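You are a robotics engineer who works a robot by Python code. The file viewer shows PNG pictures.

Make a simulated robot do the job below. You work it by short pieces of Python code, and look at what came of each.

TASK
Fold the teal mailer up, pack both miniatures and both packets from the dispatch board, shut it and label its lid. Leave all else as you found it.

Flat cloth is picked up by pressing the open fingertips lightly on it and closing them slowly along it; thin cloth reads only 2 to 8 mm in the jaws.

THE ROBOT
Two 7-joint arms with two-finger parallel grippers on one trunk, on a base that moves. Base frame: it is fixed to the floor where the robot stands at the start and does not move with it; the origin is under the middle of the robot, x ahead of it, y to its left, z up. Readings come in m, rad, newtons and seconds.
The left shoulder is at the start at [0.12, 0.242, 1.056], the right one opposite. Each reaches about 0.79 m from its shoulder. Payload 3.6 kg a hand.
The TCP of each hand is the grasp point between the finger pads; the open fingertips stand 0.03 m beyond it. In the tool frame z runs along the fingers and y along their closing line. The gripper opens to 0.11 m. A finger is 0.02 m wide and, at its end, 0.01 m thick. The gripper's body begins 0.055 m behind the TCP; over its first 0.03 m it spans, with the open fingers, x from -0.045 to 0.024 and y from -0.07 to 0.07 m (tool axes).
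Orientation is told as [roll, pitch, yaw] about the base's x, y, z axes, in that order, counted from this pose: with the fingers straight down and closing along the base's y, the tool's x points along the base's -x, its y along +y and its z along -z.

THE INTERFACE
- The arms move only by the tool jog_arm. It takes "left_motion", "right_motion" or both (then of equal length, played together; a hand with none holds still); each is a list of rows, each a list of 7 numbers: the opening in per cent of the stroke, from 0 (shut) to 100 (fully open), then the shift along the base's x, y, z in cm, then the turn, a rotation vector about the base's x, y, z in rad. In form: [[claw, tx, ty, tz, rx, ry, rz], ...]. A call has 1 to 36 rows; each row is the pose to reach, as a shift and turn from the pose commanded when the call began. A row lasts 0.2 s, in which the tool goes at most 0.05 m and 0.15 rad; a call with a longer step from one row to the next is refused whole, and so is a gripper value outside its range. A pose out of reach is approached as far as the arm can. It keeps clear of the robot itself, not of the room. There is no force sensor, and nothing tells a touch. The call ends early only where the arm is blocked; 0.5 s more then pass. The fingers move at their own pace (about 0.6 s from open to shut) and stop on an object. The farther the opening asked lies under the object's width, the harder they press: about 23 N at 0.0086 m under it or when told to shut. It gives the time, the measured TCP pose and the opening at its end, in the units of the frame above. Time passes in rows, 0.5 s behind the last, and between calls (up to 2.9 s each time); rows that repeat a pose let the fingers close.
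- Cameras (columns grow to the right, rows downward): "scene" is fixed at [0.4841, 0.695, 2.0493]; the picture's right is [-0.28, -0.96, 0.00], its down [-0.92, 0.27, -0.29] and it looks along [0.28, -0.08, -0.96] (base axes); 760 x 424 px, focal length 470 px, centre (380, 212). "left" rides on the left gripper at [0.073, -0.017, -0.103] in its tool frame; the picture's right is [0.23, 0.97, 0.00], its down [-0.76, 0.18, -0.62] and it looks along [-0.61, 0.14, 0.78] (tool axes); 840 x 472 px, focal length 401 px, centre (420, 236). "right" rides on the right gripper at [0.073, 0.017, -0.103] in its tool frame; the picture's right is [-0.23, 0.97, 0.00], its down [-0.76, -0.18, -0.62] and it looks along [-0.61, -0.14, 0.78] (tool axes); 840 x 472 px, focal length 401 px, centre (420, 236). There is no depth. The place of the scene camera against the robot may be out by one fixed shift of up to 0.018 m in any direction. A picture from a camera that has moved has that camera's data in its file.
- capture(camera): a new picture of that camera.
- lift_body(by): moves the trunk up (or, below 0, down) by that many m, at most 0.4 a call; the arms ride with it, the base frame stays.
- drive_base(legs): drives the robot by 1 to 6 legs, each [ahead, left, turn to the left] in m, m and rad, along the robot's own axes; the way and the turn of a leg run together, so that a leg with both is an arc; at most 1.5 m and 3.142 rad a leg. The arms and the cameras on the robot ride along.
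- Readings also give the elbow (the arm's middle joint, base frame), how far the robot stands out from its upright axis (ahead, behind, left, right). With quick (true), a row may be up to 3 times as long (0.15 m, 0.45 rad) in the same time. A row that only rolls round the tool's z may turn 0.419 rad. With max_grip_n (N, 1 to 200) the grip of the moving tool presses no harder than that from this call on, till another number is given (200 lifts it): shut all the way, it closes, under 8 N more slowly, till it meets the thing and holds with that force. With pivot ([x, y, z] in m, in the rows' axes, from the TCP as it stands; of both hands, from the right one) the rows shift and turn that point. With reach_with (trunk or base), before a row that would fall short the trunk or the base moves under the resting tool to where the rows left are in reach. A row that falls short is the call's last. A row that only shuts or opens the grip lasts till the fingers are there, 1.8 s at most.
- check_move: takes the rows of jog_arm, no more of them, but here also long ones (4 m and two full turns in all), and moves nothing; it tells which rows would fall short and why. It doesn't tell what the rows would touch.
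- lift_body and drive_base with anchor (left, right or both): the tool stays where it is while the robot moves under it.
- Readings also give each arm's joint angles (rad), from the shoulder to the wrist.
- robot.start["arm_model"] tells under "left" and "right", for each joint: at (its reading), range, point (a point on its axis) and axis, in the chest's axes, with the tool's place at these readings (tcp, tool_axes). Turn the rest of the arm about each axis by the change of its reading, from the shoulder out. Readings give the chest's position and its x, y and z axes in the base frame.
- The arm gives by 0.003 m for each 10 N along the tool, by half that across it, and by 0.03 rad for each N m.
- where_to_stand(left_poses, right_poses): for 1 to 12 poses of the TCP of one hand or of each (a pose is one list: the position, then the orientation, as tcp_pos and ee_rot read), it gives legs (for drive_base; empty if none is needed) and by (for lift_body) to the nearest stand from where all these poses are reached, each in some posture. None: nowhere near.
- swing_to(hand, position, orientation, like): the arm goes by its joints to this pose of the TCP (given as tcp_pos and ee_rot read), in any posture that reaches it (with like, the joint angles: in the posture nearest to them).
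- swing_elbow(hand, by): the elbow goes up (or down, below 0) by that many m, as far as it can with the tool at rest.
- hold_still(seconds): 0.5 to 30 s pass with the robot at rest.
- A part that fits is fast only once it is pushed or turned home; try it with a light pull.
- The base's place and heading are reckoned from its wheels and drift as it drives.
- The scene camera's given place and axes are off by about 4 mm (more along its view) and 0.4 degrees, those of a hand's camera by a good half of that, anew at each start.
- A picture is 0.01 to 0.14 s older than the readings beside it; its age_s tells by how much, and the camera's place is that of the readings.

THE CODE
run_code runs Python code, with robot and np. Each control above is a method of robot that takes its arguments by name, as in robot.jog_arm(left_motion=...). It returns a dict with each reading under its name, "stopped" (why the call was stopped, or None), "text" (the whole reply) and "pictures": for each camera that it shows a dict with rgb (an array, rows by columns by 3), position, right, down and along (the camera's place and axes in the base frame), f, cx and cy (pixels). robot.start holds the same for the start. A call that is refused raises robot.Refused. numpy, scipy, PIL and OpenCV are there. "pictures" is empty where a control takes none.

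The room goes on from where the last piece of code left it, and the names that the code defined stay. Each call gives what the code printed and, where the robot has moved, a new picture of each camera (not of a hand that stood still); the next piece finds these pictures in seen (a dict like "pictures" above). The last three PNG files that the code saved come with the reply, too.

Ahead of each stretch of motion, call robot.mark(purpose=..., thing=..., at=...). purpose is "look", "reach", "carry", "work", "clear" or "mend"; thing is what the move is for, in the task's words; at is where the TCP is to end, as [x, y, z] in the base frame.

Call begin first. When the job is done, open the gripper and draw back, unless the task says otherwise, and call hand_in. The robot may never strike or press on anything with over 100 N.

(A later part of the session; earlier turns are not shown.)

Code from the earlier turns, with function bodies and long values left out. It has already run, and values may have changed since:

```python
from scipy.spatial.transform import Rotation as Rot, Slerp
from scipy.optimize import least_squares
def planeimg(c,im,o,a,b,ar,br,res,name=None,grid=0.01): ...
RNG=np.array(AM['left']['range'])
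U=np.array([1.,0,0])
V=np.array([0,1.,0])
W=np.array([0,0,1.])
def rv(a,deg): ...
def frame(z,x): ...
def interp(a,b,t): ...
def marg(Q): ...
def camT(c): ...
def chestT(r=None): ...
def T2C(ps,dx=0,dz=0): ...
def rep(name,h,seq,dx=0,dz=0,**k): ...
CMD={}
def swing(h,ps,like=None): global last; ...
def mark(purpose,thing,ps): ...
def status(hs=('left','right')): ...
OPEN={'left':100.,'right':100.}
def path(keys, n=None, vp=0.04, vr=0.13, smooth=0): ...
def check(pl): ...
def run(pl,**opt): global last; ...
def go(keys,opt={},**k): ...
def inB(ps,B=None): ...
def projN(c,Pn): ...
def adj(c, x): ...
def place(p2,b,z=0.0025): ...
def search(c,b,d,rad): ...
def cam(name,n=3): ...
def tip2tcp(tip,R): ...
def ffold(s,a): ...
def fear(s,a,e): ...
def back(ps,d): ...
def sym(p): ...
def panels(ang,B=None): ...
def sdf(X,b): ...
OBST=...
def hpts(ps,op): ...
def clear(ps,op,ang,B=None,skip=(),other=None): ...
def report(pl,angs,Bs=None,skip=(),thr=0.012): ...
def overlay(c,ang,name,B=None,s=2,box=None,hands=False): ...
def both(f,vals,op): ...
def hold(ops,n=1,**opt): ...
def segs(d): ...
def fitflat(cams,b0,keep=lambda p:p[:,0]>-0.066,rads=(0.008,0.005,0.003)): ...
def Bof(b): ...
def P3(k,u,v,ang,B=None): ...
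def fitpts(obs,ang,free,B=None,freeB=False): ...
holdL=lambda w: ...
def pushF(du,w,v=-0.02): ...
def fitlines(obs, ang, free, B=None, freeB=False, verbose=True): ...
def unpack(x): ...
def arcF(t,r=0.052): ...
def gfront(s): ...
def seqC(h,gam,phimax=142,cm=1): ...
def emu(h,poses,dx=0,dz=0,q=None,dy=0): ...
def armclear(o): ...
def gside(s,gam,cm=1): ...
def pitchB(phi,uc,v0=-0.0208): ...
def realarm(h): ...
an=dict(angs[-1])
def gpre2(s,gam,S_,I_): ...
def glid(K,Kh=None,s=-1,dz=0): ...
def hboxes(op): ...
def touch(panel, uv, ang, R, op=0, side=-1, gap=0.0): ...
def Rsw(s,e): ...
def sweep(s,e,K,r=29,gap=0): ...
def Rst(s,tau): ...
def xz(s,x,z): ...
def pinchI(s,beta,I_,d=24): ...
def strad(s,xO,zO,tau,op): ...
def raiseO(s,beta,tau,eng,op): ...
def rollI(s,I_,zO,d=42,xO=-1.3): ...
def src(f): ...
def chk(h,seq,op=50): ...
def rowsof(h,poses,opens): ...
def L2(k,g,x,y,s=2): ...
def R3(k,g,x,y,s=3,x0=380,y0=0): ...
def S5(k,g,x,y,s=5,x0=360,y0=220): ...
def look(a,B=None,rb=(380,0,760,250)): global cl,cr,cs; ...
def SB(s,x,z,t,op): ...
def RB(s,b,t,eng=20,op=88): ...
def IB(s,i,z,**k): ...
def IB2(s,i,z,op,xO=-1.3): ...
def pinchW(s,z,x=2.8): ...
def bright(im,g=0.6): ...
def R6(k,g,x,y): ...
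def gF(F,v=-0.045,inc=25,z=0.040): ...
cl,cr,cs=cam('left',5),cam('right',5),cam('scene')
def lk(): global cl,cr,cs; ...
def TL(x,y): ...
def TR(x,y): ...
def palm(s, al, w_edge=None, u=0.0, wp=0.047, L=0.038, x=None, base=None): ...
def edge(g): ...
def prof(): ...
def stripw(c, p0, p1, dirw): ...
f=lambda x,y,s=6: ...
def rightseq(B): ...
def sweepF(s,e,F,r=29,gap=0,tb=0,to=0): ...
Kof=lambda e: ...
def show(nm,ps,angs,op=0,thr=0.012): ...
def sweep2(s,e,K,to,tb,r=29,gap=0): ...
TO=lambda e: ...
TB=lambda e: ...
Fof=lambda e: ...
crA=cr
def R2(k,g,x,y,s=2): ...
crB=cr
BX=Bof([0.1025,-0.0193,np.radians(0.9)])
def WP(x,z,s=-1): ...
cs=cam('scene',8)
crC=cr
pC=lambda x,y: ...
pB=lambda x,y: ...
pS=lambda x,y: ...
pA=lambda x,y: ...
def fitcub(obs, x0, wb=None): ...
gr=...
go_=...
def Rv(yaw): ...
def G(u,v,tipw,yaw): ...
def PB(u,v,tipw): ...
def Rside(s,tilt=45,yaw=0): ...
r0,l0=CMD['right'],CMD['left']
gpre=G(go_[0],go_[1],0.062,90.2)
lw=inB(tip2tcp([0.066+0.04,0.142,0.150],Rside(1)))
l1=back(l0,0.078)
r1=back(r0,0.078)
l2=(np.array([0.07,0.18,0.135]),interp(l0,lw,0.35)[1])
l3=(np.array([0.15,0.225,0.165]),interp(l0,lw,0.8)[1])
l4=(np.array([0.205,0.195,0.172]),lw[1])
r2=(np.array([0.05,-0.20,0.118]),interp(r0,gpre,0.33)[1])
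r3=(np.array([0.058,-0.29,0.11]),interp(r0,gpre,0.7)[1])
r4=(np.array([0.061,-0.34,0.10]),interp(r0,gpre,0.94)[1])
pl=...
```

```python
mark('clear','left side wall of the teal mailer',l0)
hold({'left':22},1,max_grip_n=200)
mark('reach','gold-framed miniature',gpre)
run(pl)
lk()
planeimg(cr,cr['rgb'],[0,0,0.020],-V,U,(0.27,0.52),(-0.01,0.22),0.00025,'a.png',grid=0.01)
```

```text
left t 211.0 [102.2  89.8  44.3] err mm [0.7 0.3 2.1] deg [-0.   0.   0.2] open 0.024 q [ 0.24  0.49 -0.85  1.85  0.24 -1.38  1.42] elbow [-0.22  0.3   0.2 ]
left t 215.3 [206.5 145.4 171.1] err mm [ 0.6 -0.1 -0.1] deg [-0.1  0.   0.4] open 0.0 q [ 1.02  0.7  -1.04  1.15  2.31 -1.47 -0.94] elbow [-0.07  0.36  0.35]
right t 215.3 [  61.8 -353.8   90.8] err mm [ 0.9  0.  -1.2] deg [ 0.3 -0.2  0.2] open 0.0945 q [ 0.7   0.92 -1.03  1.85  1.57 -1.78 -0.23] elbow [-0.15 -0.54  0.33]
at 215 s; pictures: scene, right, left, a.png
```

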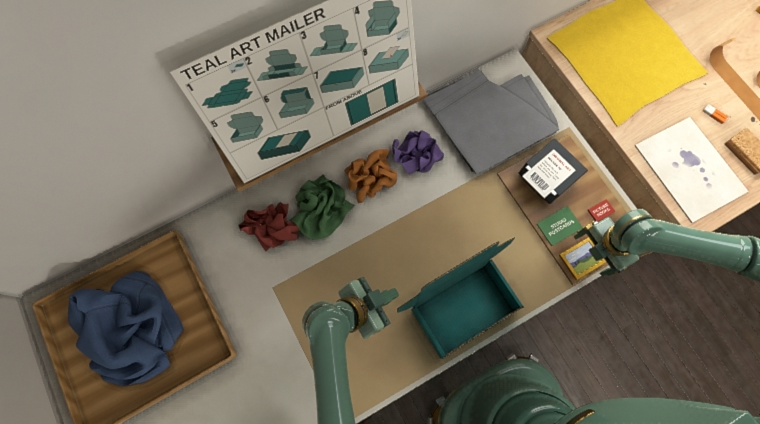

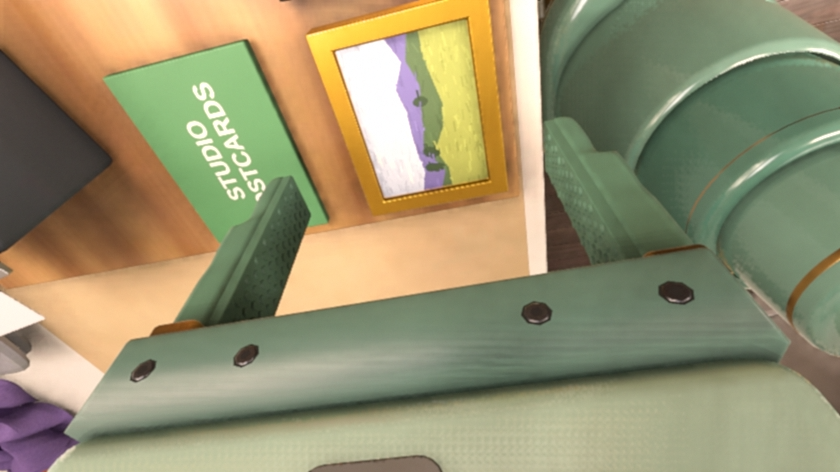

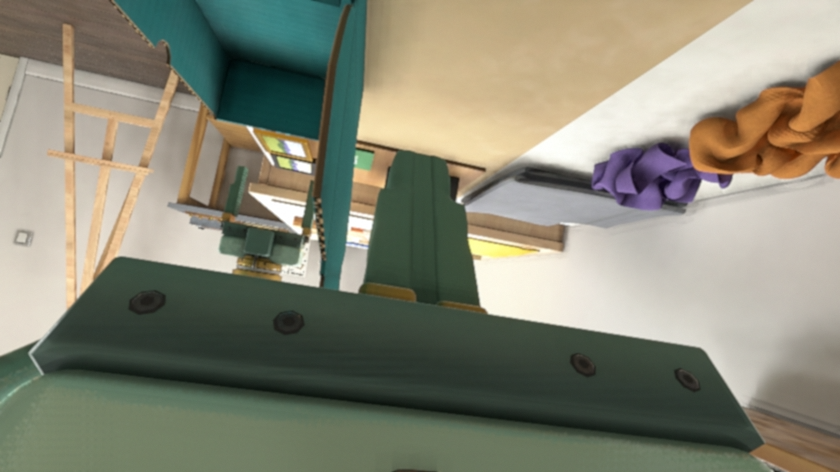

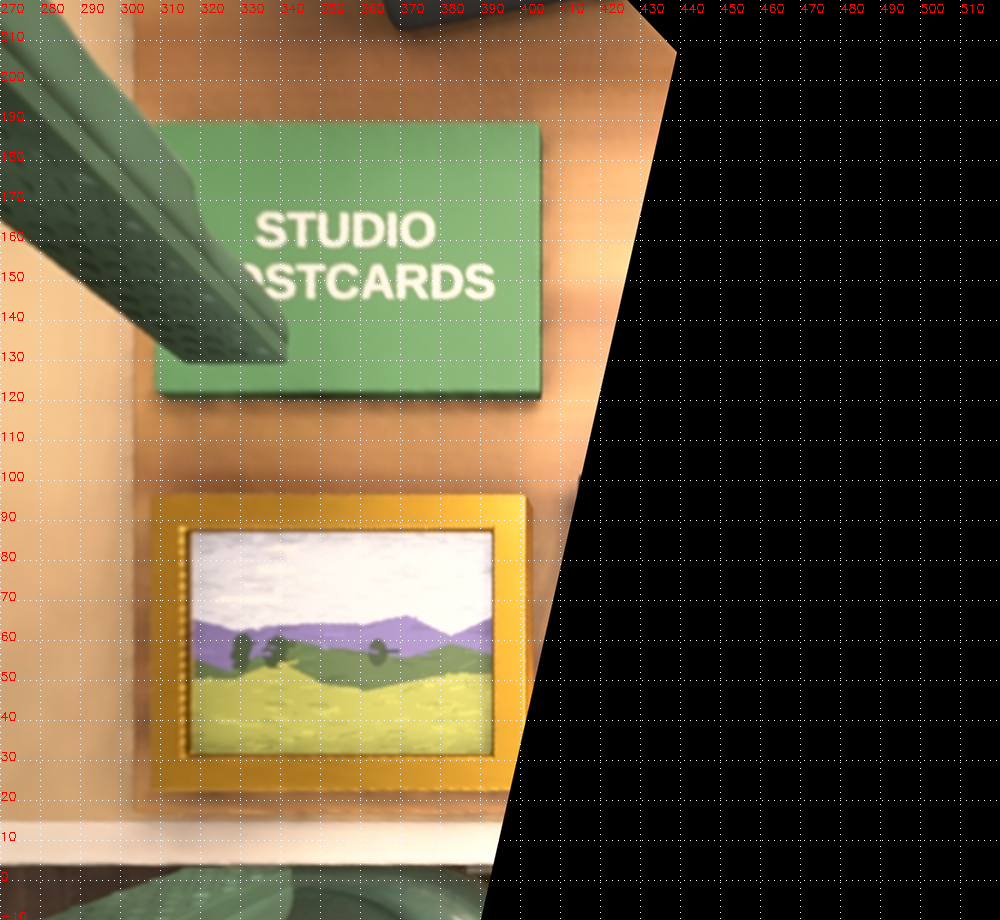

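```python
crD=cr
def top_pts(x): 
    c,s=np.cos(x[2]),np.sin(x[2]);return {k:np.array([x[0]+c*k[0]*x[3]-s*k[1]*x[4],x[1]+s*k[0]*x[3]+c*k[1]*x[4],x[6]]) for k in [(1,1),(1,-1),(-1,1),(-1,-1)]}
# plane-image corners back to pixels
def pp(c,u,v,w): 
    q=projN(c,np.array([[u/1000,v/1000,w/1000]]))[0][0];return (c,q[0],q[1])
gr=fitcub([((-1,1,1),pC(68,213)),((-1,1,0),pC(68,161)),((1,1,1),pC(719,303)),((1,1,0),pC(717,267)),
 ((-1,1,1),pB(1182,298)),((-1,1,0),pB(1198,284)),((1,1,1),pB(1405,703)),((1,-1,1),pB(884,724)),((-1,-1,1),pB(607,361)),((-1,1,1),pA(480,511)),
 ((1,-1,1),pp(crD,189.6,-404.8,20)),((-1,-1,1),pp(crD,122.2,-405,20)),((-1,1,1),pp(crD,122.6,-308.6,20))],gr)
go_=fitcub([((1,1,1),pB(1024,117)),((1,1,0),pB(1070,78)),((1,-1,1),pB(445,203)),((1,1,1),pA(403,426)),
 ((1,-1,1),pp(crD,96.5,-401.3,20)),((1,1,1),pp(crD,96.6,-307.8,20)),((-1,1,1),pp(crD,22.5,-307.6,20))],go_)
an.update(K=87)
look(an)
```

```text
c [ 161.7 -354.3] yaw -0.6 size [69.5 99. ] w [ 7.9 12.7] res [-0.8  1.1 -0.6  0.8  0.1  1.   0.2  0.5  0.9 -0.9  1.6 -1.8  0.4 -1.2  0.3 -2.3  0.1 -2.4  0.5 -1.3 -1.3 -0.7 -1.5  1.8 -3.1 -0.7]
c [  60.1 -353.7] yaw -0.5 size [76.3 94. ] w [ 9.5 19. ] res [-0.  -1.3 -0.2 -0.3 -0.6 -3.3 -0.8 -1.3 -2.5  1.  -3.   0.7  0.1  0.8]
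at 215 s; pictures: a.png, b.png, c.png
```

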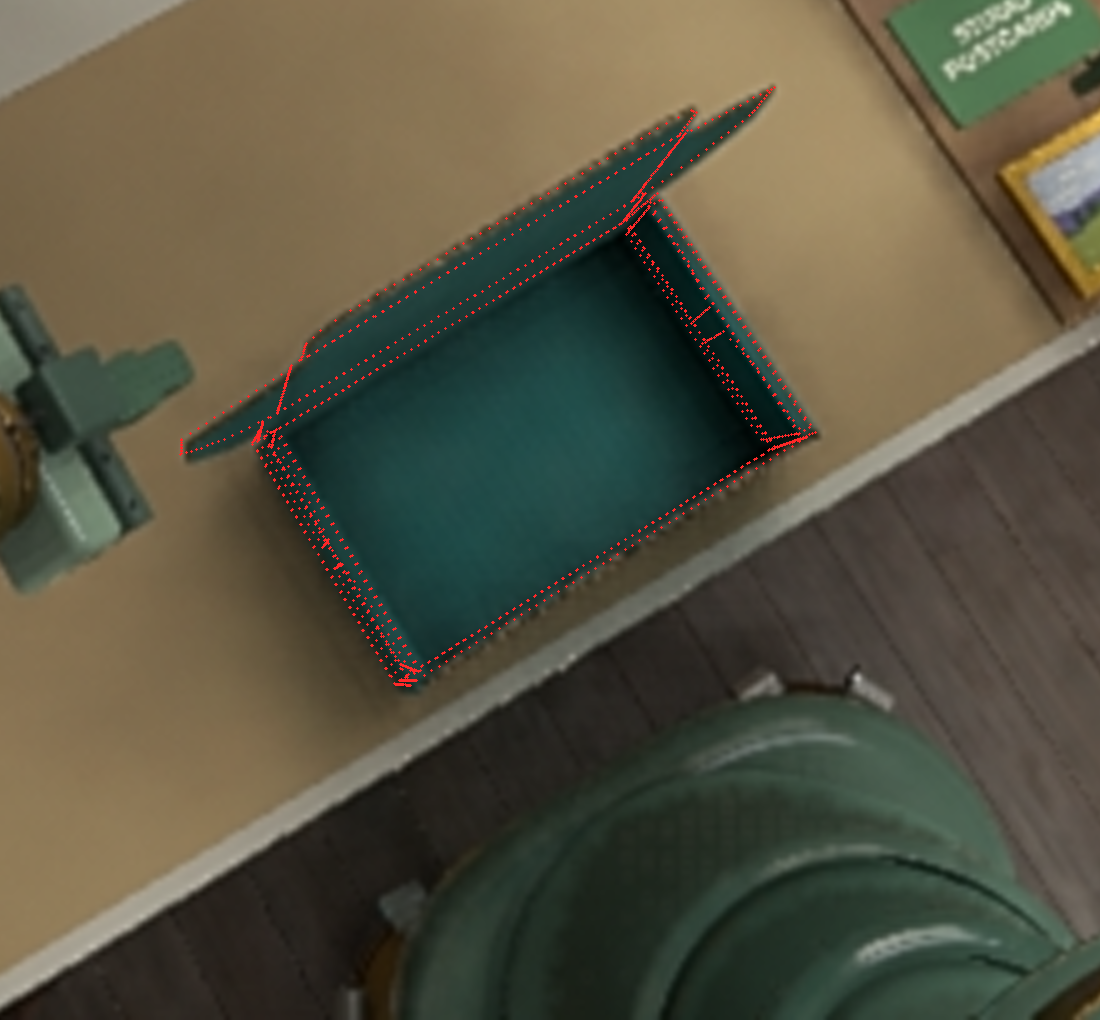

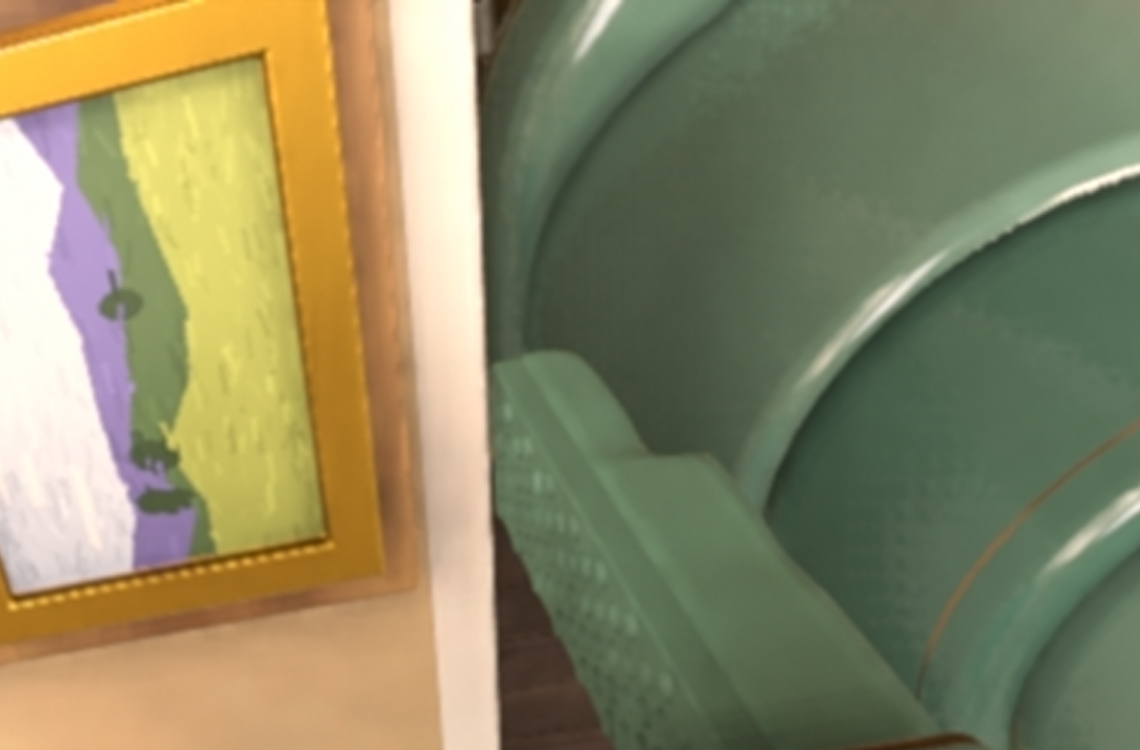

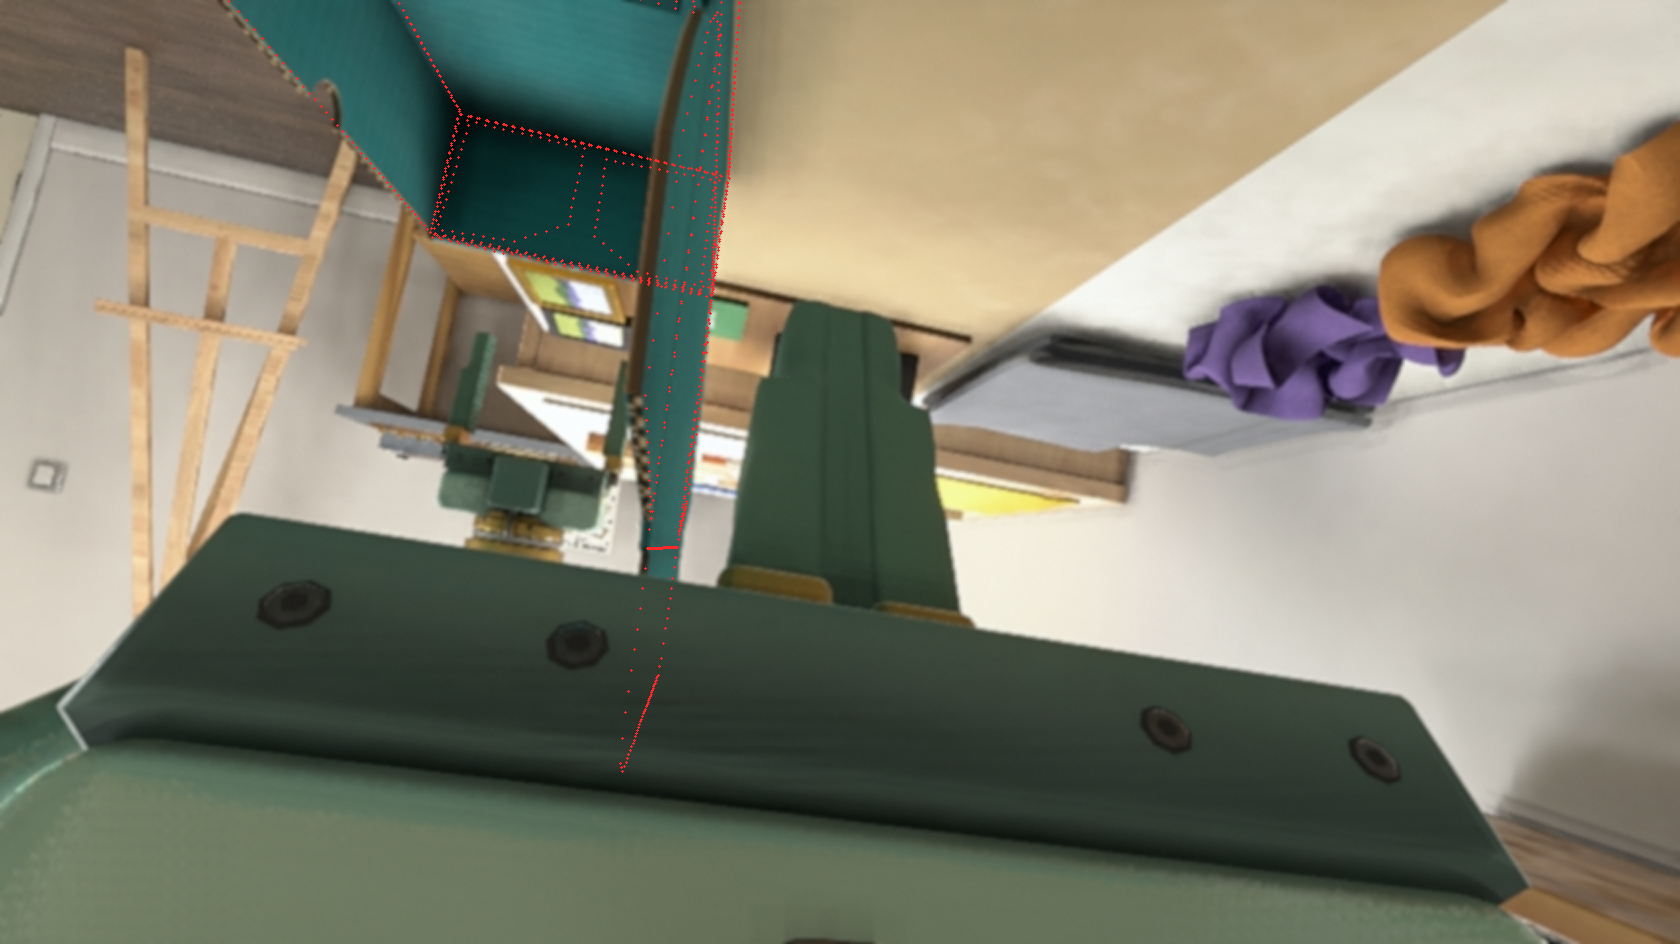

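```python
gg=G(0.0602,-0.3538,0.0105,89.8)
mark('reach','gold-framed miniature',gg)
pl=path({'right':[(gg,86)]},vp=0.02)
pl['right'][0].append(gg);pl['right'][1].append(63)
run(pl)
lk()
```

```text
right t 217.4 [  59.8 -352.8   39.6] err mm [-0.4  1.  -0.9] deg [0.2 0.1 0. ] open 0.0746 q [ 0.63  0.86 -1.04  1.72  1.44 -1.65 -0.32] elbow [-0.16 -0.52  0.3 ]
at 217 s; pictures: scene, right
```

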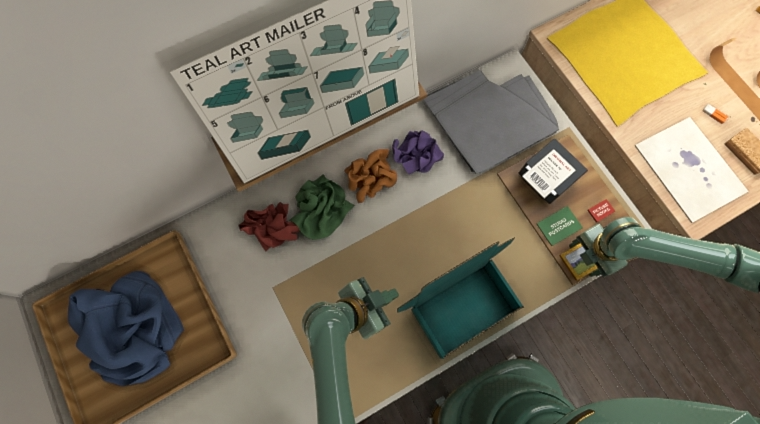

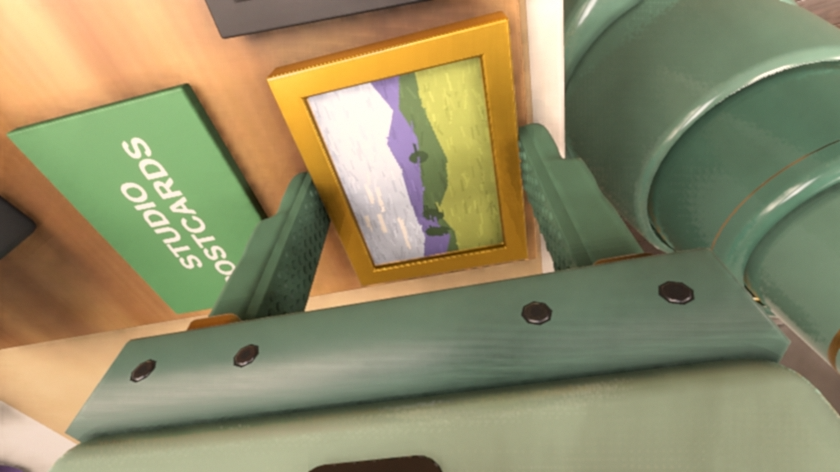

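```python
crE=cr
def spline(keys,vp=0.04,vr=0.13,sig=0.018):
    # smooth the corners of a polyline of (pose,open); ends stay put
    P=[];
    for (a,oa),(b,ob) in zip(keys[:-1],keys[1:]):
        n=max(2,int(np.ceil(max(np.linalg.norm(b[0]-a[0])/0.002,Rot.from_matrix(b[1]@a[1].T).magnitude()/0.02))))
        P+=[(interp(a,b,t),oa+(ob-oa)*t) for t in np.arange(n)/n]
    P.append(keys[-1]);X=np.array([p[0][0] for p in P]);from scipy.ndimage import gaussian_filter1d
    m=int(4*sig/0.002);m=min(m,len(X)-1);Xe=np.vstack([2*X[0]-X[m:0:-1],X,2*X[-1]-X[-2:-m-2:-1]]);Xs=gaussian_filter1d(Xe,sig/0.002/2,axis=0)[m:-m]
    return [((Xs[i],P[i][0][1]),P[i][1]) for i in range(1,len(P))]
def carry(h,keys,vp=0.04,vr=0.13,sig=0.018): return path({h:spline([(CMD[h],OPEN[h])]+keys,sig=sig)},vp=vp,vr=vr)
pre1=PB(0.003,0.0455,0.078);put1=PB(0.003,0.0455,0.0048)
pl=carry('right',[(G(0.06,-0.35,0.045,89.8),63),(G(0.07,-0.26,0.09,62),63),(G(0.08,-0.13,0.095,25),63),(PB(-0.005,0.01,0.092),63),(pre1,63)],vp=0.035)
report(pl,an,thr=0.03)
print(np.array([p[0] for p in pl['right'][0]]).round(3).T)
o=emu('right',pl['right'][0]+[put1]);Q=np.array([x[0] for x in o]);print('err',max(x[1] for x in o),'marg',marg(Q).min(),Q[-1].round(2),armclear(o))
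show('put',[put1],[an],74,0.02)
```

```text
right 16 {'table': (27.1, 'tip+', 0), 'board': (6.1, 'tip+', 0), 'F': (29.9, 'tip+', 8), 'Or': (27.0, 'tip+', 8), 'Sr': (26.5, 'tip+', 8), 'Ir': (27.6, 'tip+', 8), 'L': (23.1, 'block', 15), 'T': (24.7, 'block', 15), 'EKl': (29.3, 'tip+', 15), 'Ol': (25.8, 'tip+', 15), 'Sl': (18.9, 'tip+', 15), 'Il': (20.2, 'tip+', 15)}
[[ 0.06   0.061  0.064  0.066  0.069  0.071  0.073  0.075  0.077  0.079  0.082  0.087  0.091  0.096  0.102  0.105]
 [-0.352 -0.338 -0.316 -0.292 -0.269 -0.245 -0.22  -0.195 -0.17  -0.145 -0.117 -0.084 -0.051 -0.017  0.014  0.026]
 [ 0.057  0.081  0.092  0.104  0.115  0.12   0.122  0.122  0.123  0.124  0.125  0.124  0.123  0.122  0.113  0.108]]
err 4.264625983050144e-16 marg 0.14704521756603167 [ 0.98 -0.25 -1.41  0.76  1.38 -1.6   1.51] {'racks': (0.389, 33), 'blue': (0.396, 33), 'disp': (0.193, 0), 'board': (0.19, 0), 'table': (0.189, 33)}
put [105.  26.  35.] {'base': (2.6, 'tip+'), 'L': (19.2, 'block'), 'EFl': (8.4, 'fin+'), 'EKl': (8.4, 'fin+'), 'Ol': (11.6, 'fin+'), 'Sl': (4.6, 'fin+'), 'Il': (4.8, 'fin+'), 'table': (4.8, 'tip+')}
at 217 s; pictures: none, as the robot has not moved
```

```python
mark('carry','gold-framed miniature',put1)
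run(pl)
lk()
overlay(cr,an,'a.png',s=2)
```

```text
right t 221.1 [107.5  26.8 108.8] err mm [2.7 0.5 0.8] deg [ 0.  -0.5  0.3] open 0.0746 q [ 1.03 -0.18 -1.3   1.03  1.48 -1.9   1.72] elbow [-0.04 -0.22  0.32]
at 221 s; pictures: scene, right, a.png
```

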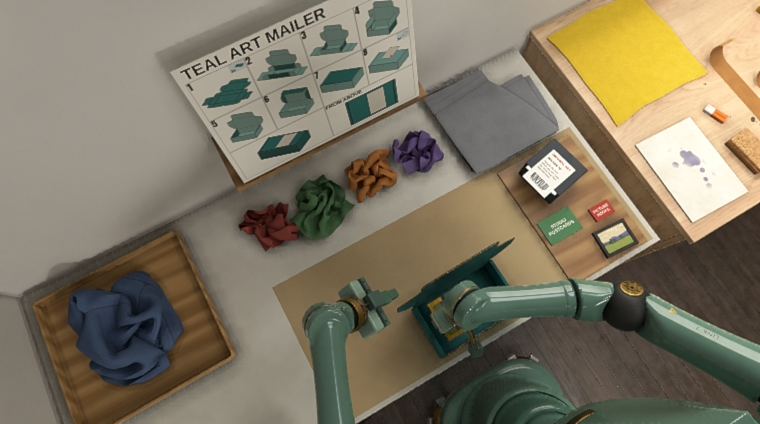

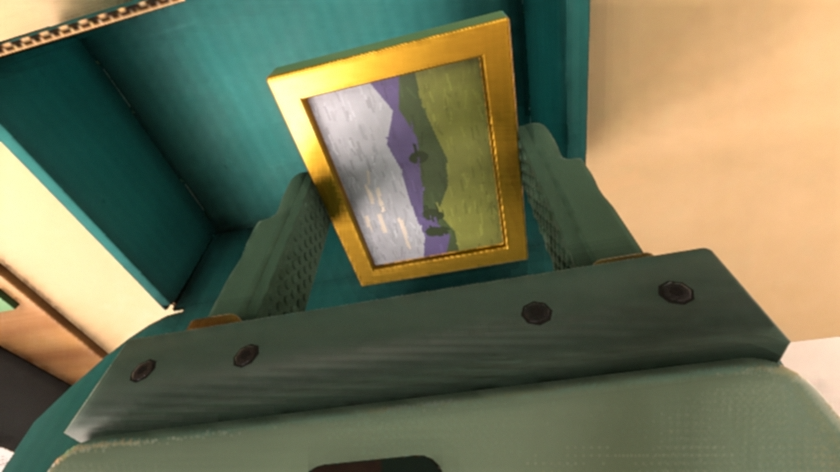

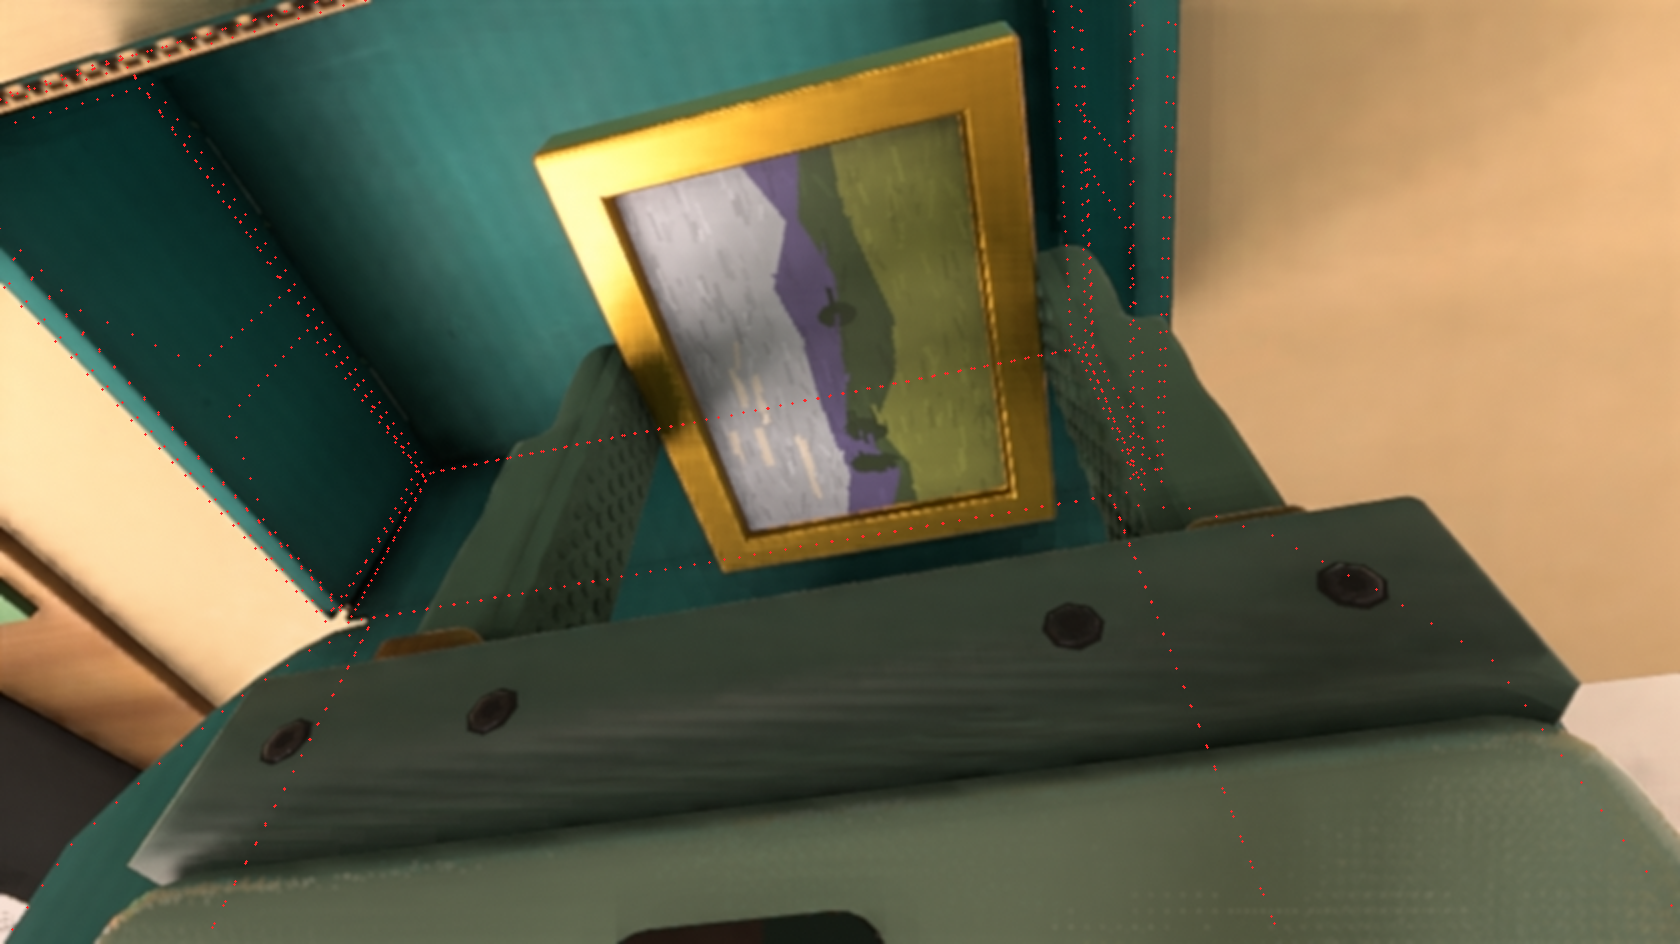

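```python
put1=PB(0.002,0.0455,0.0042)
pl=path({'right':[(PB(0.002,0.0455,0.02),63)]},vp=0.02,n=4)
pl['right'][0].extend([PB(0.002,0.0455,0.011),PB(0.002,0.0455,0.006),put1,put1]);pl['right'][1].extend([63,63,63,73.5])
run(pl)
lk()
```

```text
right t 222.9 [103.9  26.9  32.7] err mm [ 0.1  0.6 -1.5] deg [-0.1 -0.2  0.2] open 0.0804 q [ 0.94 -0.26 -1.34  0.76  1.31 -1.63  1.49] elbow [-0.06 -0.2   0.3 ]
at 223 s; pictures: scene, right
```

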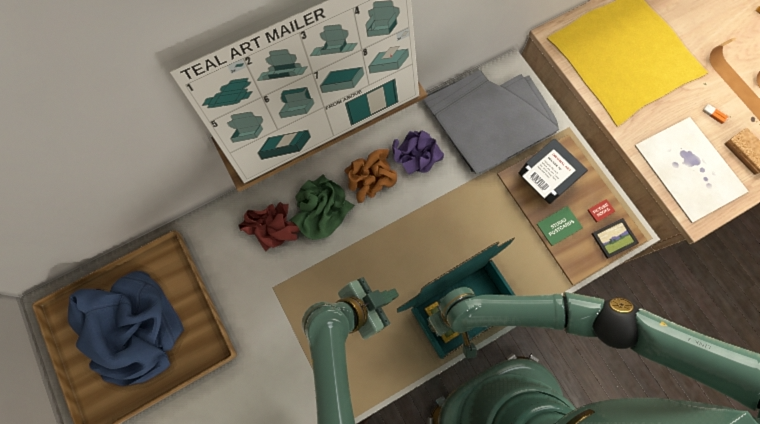

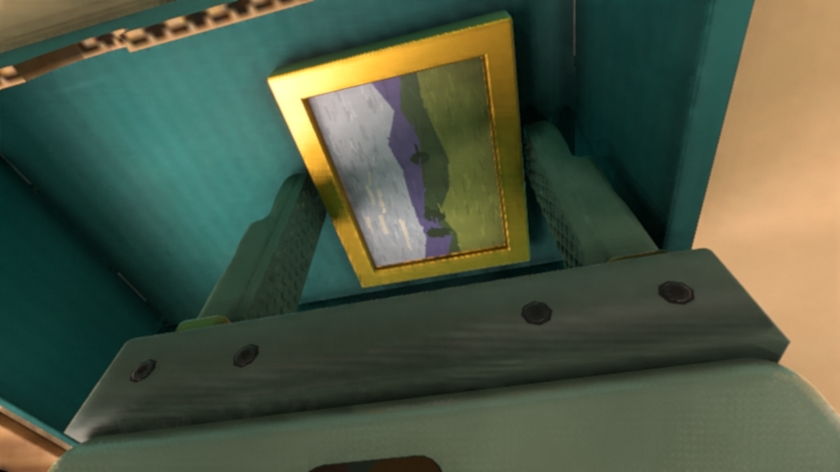

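```python
dpre=G(0.0615,-0.4594,0.05,85.5)
pl=carry('right',[(PB(0.002,0.0455,0.075),73.5),(PB(-0.005,0.02,0.098),73.5),(G(0.08,-0.13,0.098,25),76),(G(0.068,-0.26,0.092,58),82),(G(0.062,-0.40,0.078,85.5),82),(dpre,82)],vp=0.04)
report(pl,an,thr=0.02)
o=emu('right',pl['right'][0]);Q=np.array([x[0] for x in o]);print('err',max(x[1] for x in o),'marg',marg(Q).min(),Q[-1].round(2),armclear(o))
mark('reach','dark-framed miniature',dpre)
run(pl)
lk();crF=cr
planeimg(cr,cr['rgb'],[0,0,0.019],-V,U,(0.29,0.54),(-0.01,0.22),0.00025,'a.png',grid=0.01)
```

```text
right 17 {'EFl': (9.9, 'fin+', 0), 'EKl': (8.8, 'fin+', 0), 'Ol': (12.2, 'fin+', 0), 'Sl': (4.9, 'fin+', 0), 'Il': (5.5, 'fin+', 0)}
err 4.739523702563798e-16 marg 0.1739242953360856 [ 0.67  1.11 -1.02  1.7   1.6  -1.55 -0.5 ] {'racks': (0.394, 0), 'blue': (0.406, 0), 'disp': (0.209, 31), 'board': (0.213, 31), 'table': (0.208, 0)}
right t 226.9 [  60.6 -459.2   79.6] err mm [-0.9  0.2 -0.4] deg [0.3 0.1 0.2] open 0.0905 q [ 0.58  1.09 -0.89  1.71  1.6  -1.61 -0.51] elbow [-0.19 -0.57  0.35]
at 227 s; pictures: scene, right, a.png
```

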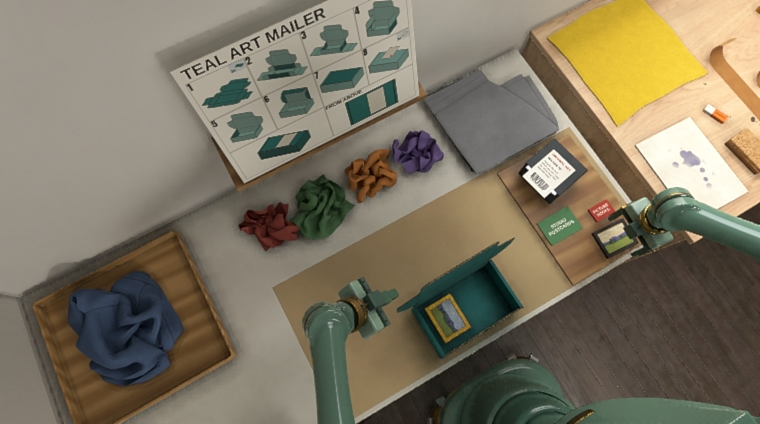

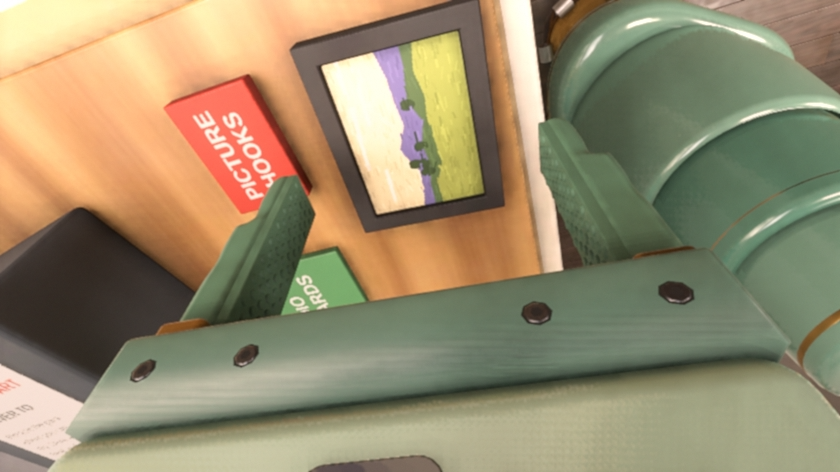

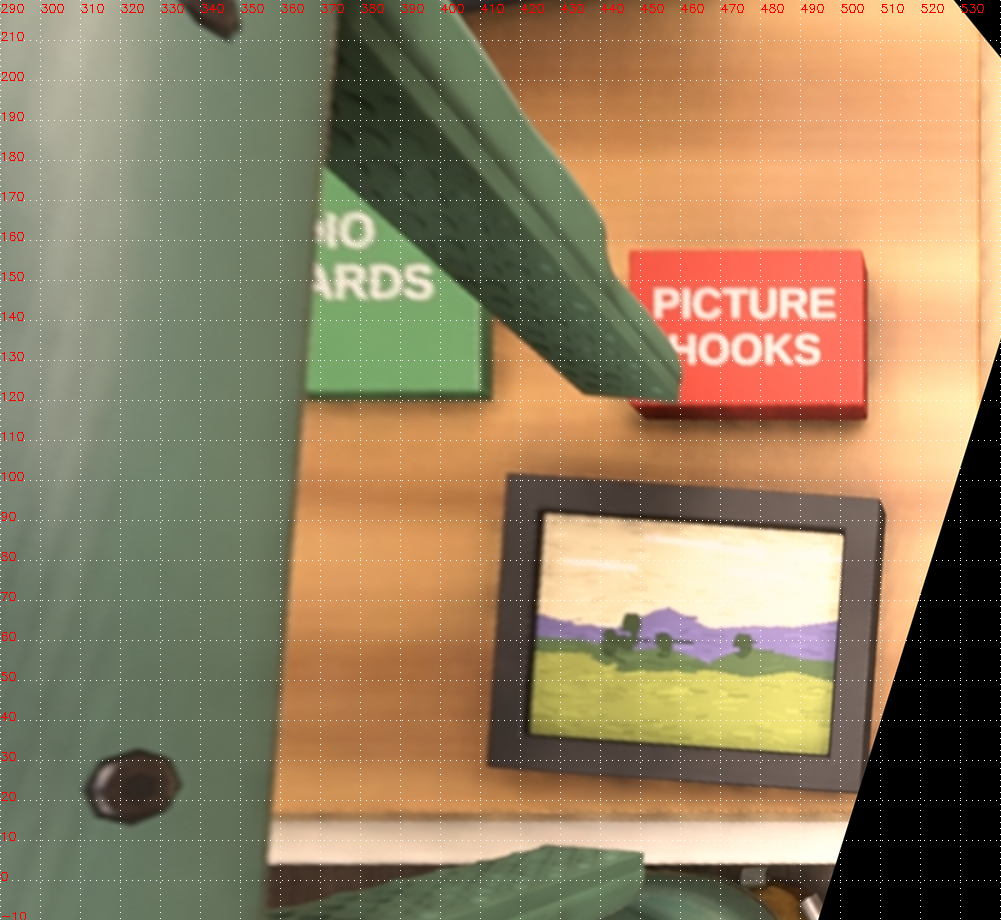

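```python
gd=G(0.0605,-0.4605,0.0105,86)
mark('reach','dark-framed miniature',gd)
pl=path({'right':[(gd,82)]},vp=0.018)
pl['right'][0].append(gd);pl['right'][1].append(63)
run(pl)
lk()
planeimg(cs,cs['rgb'],[0,0,0.013],-V,U,(-0.12,0.15),(0.0,0.22),0.00025,'a.png',grid=0.01)
```

```text
right t 228.9 [  59.9 -459.9   40.3] err mm [-0.6  0.6 -0.2] deg [0.2 0.  0.2] open 0.0743 q [ 0.54  1.02 -0.9   1.61  1.5  -1.52 -0.59] elbow [-0.19 -0.56  0.33]
at 229 s; pictures: scene, right, a.png
```

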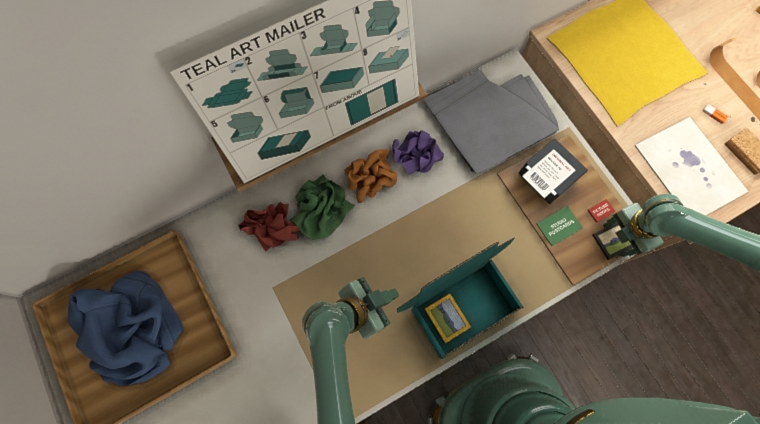

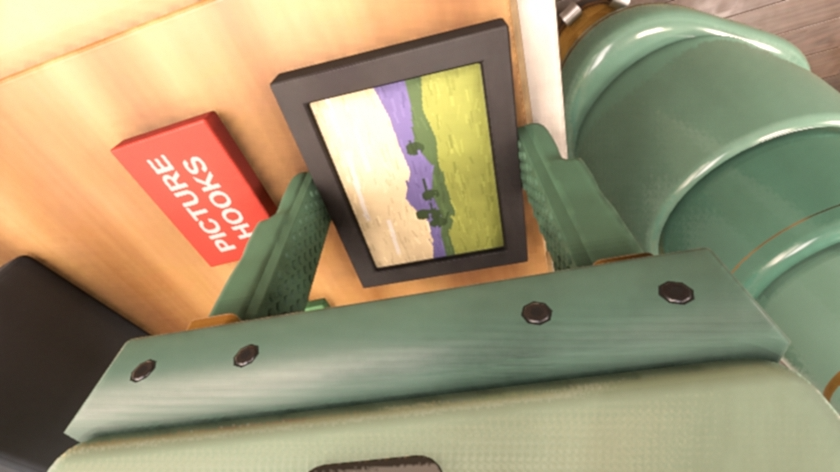

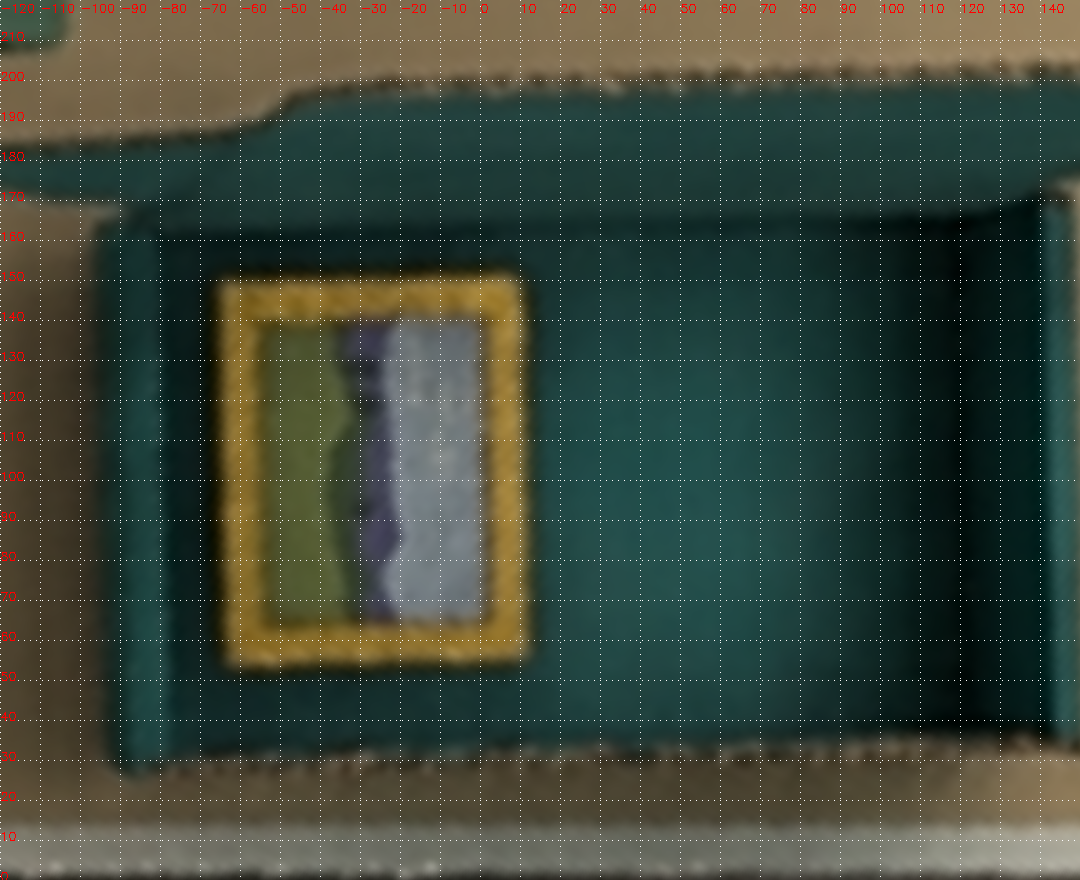

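```python
put2=PB(0.002,-0.0455,0.0042)
pl=carry('right',[(G(0.0605,-0.457,0.045,86),63),(G(0.065,-0.36,0.085,68),63),(G(0.075,-0.22,0.098,28),63),(PB(-0.006,-0.085,0.096),63),(PB(0.002,-0.0455,0.085),63),(PB(0.002,-0.0455,0.06),63)],vp=0.035)
pl['right'][0].extend([PB(0.002,-0.0455,z) for z in (0.045,0.03,0.018,0.010,0.006)]+[put2,put2]);pl['right'][1].extend([63]*6+[73.5])
report(pl,an,thr=0.02)
o=emu('right',pl['right'][0]);Q=np.array([x[0] for x in o]);print('err',max(x[1] for x in o),'marg',marg(Q).min(),Q[-1].round(2),armclear(o))
print(np.array([p[0] for p in pl['right'][0]]).round(3).T)
mark('carry','dark-framed miniature',put2)
run(pl)
lk()
```

```text
right 23 {'board': (6.7, 'tip+', 0), 'Sr': (5.9, 'fin-', 22), 'Ir': (6.7, 'fin-', 22), 'EFr': (8.7, 'fin-', 22), 'EKr': (8.7, 'fin-', 22), 'Or': (12.5, 'fin-', 22), 'base': (2.0, 'tip+', 21), 'table': (4.2, 'tip+', 21)}
err 5.19830367217697e-16 marg 0.47630622238246445 [ 0.92  0.07 -1.36  1.18  1.4  -1.72  1.59] {'racks': (0.472, 36), 'blue': (0.473, 35), 'disp': (0.193, 0), 'board': (0.191, 0), 'table': (0.188, 35)}
[[ 0.061  0.061  0.063  0.064  0.066  0.068  0.07   0.072  0.073  0.076  0.082  0.088  0.094  0.1    0.105  0.105  0.105  0.105  0.105  0.105  0.105
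   0.105  0.105]
 [-0.459 -0.439 -0.407 -0.375 -0.346 -0.32  -0.295 -0.269 -0.243 -0.217 -0.185 -0.154 -0.123 -0.091 -0.065 -0.065 -0.065 -0.065 -0.065 -0.065 -0.065
  -0.065 -0.065]
 [ 0.058  0.083  0.096  0.109  0.116  0.119  0.121  0.123  0.126  0.128  0.127  0.127  0.126  0.122  0.104  0.09   0.075  0.06   0.048  0.04   0.036
   0.034  0.034]]
right t 234.0 [106.8 -64.1  33.7] err mm [ 1.6  0.6 -0.5] deg [ 0.1 -0.3  0.2] open 0.0806 q [ 0.88  0.06 -1.28  1.18  1.35 -1.76  1.56] elbow [-0.06 -0.3   0.28]
at 234 s; pictures: scene, right
```

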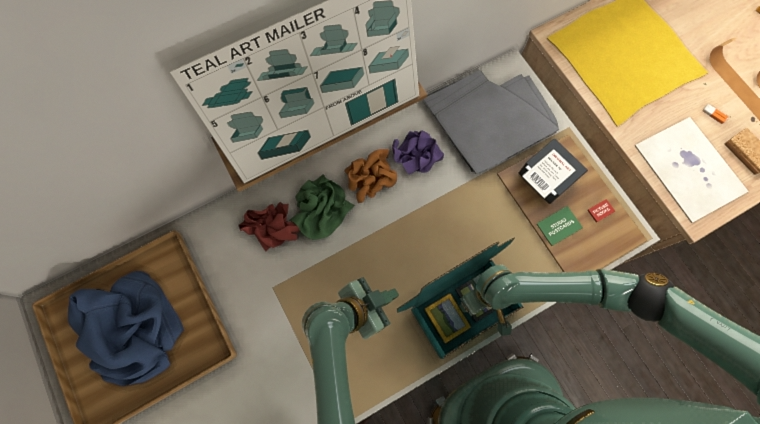

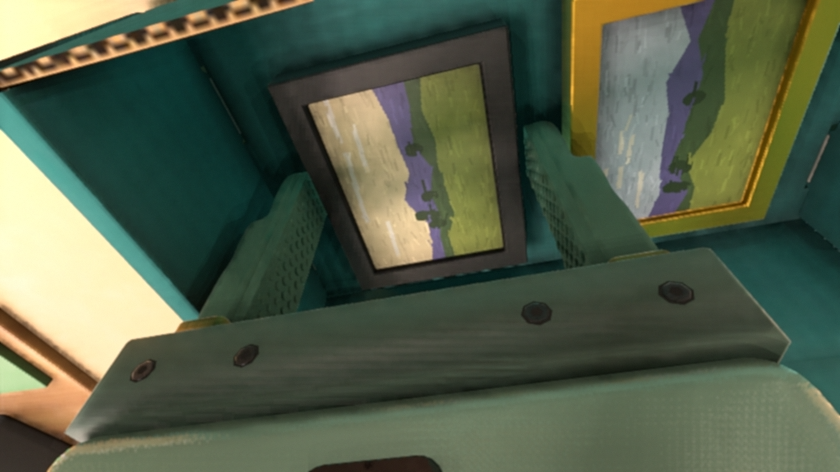

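```python
kpre=G(0.1615,-0.3545,0.04,-0.4)
pl=carry('right',[(PB(0.002,-0.0455,0.075),73.5),(PB(-0.004,-0.07,0.096),73.5),(G(0.098,-0.20,0.096,0),85),(G(0.108,-0.285,0.085,0),100),(G(0.158,-0.35,0.06,-0.4),100),(kpre,100)],vp=0.04)
report(pl,an,thr=0.025)
o=emu('right',pl['right'][0]);Q=np.array([x[0] for x in o]);print('err',max(x[1] for x in o),'marg',marg(Q).min(),Q[-1].round(2),armclear(o))
mark('reach','green postcard packet',kpre)
run(pl)
lk();crG=cr
planeimg(cr,cr['rgb'],[0,0,0.0125],-V,U,(0.27,0.52),(0.08,0.26),0.00022,'a.png',grid=0.01)
```

```text
right 12 {'base': (20.4, 'tip+', 0), 'L': (21.2, 'block', 0), 'EFr': (9.4, 'fin-', 0), 'EKr': (8.7, 'fin-', 0), 'Or': (13.2, 'fin-', 0), 'Sr': (5.9, 'fin-', 0), 'Ir': (6.7, 'fin-', 0), 'table': (22.6, 'tip+', 0), 'board': (19.0, 'tip+', 11)}
err 5.07972532415159e-16 marg 0.48163743525780467 [ 0.88  0.68 -1.07  1.34  1.56 -1.72  1.09] {'racks': (0.476, 0), 'blue': (0.481, 0), 'disp': (0.149, 21), 'board': (0.203, 21), 'table': (0.207, 0)}
right t 237.0 [ 162.7 -353.4   69.5] err mm [ 1.2  1.1 -0.5] deg [ 0.2 -0.3  0.2] open 0.1092 q [ 0.84  0.66 -1.    1.34  1.53 -1.76  1.08] elbow [-0.1  -0.48  0.31]
at 237 s; pictures: scene, right, a.png
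```

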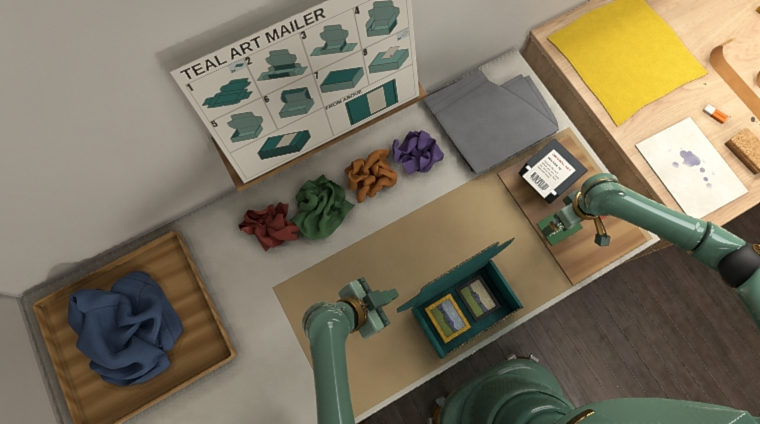

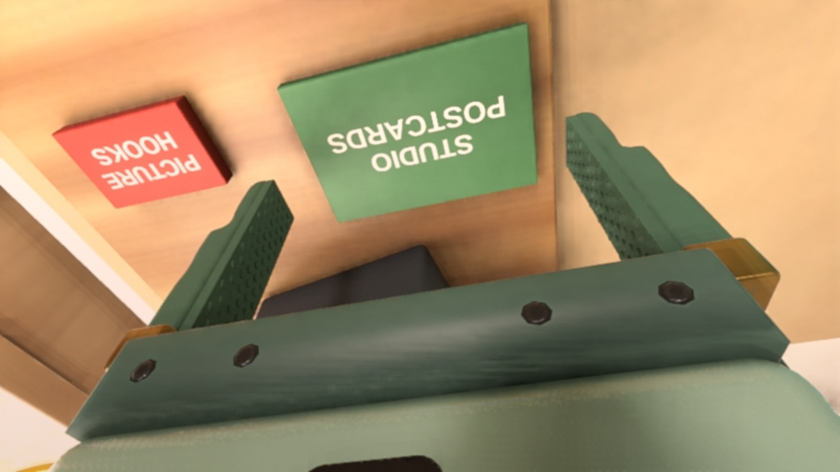

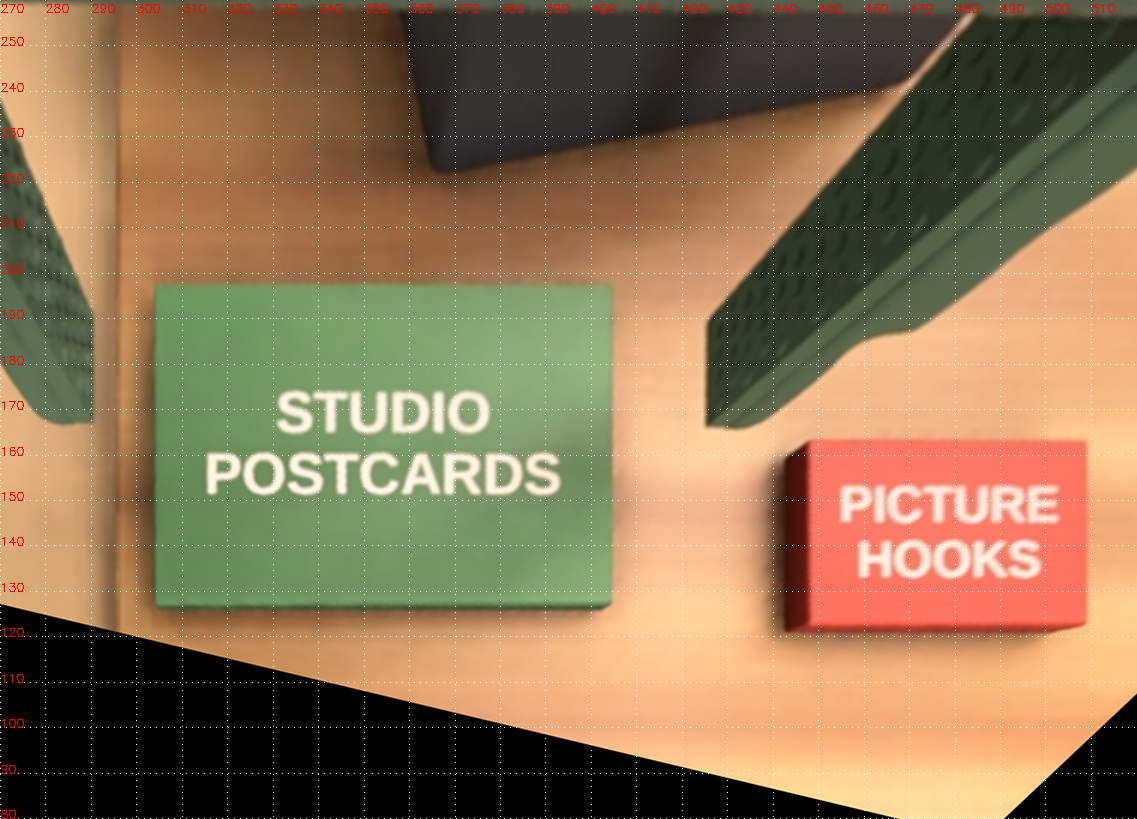

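```python
gk=G(0.161,-0.3548,0.009,-0.1)
mark('reach','green postcard packet',gk)
run({'right':([G(0.161,-0.3548,z,-0.1) for z in (0.031,0.019,0.012)]+[gk,gk],[100]*4+[86])})
lk()
```

```text
right t 238.7 [ 162.4 -355.    39.8] err mm [ 1.4 -0.2  0.8] deg [ 0.2 -0.1  0.4] open 0.0993 q [ 0.81  0.62 -1.    1.25  1.46 -1.67  1.  ] elbow [-0.1  -0.47  0.3 ]
at 239 s; pictures: scene, right
```

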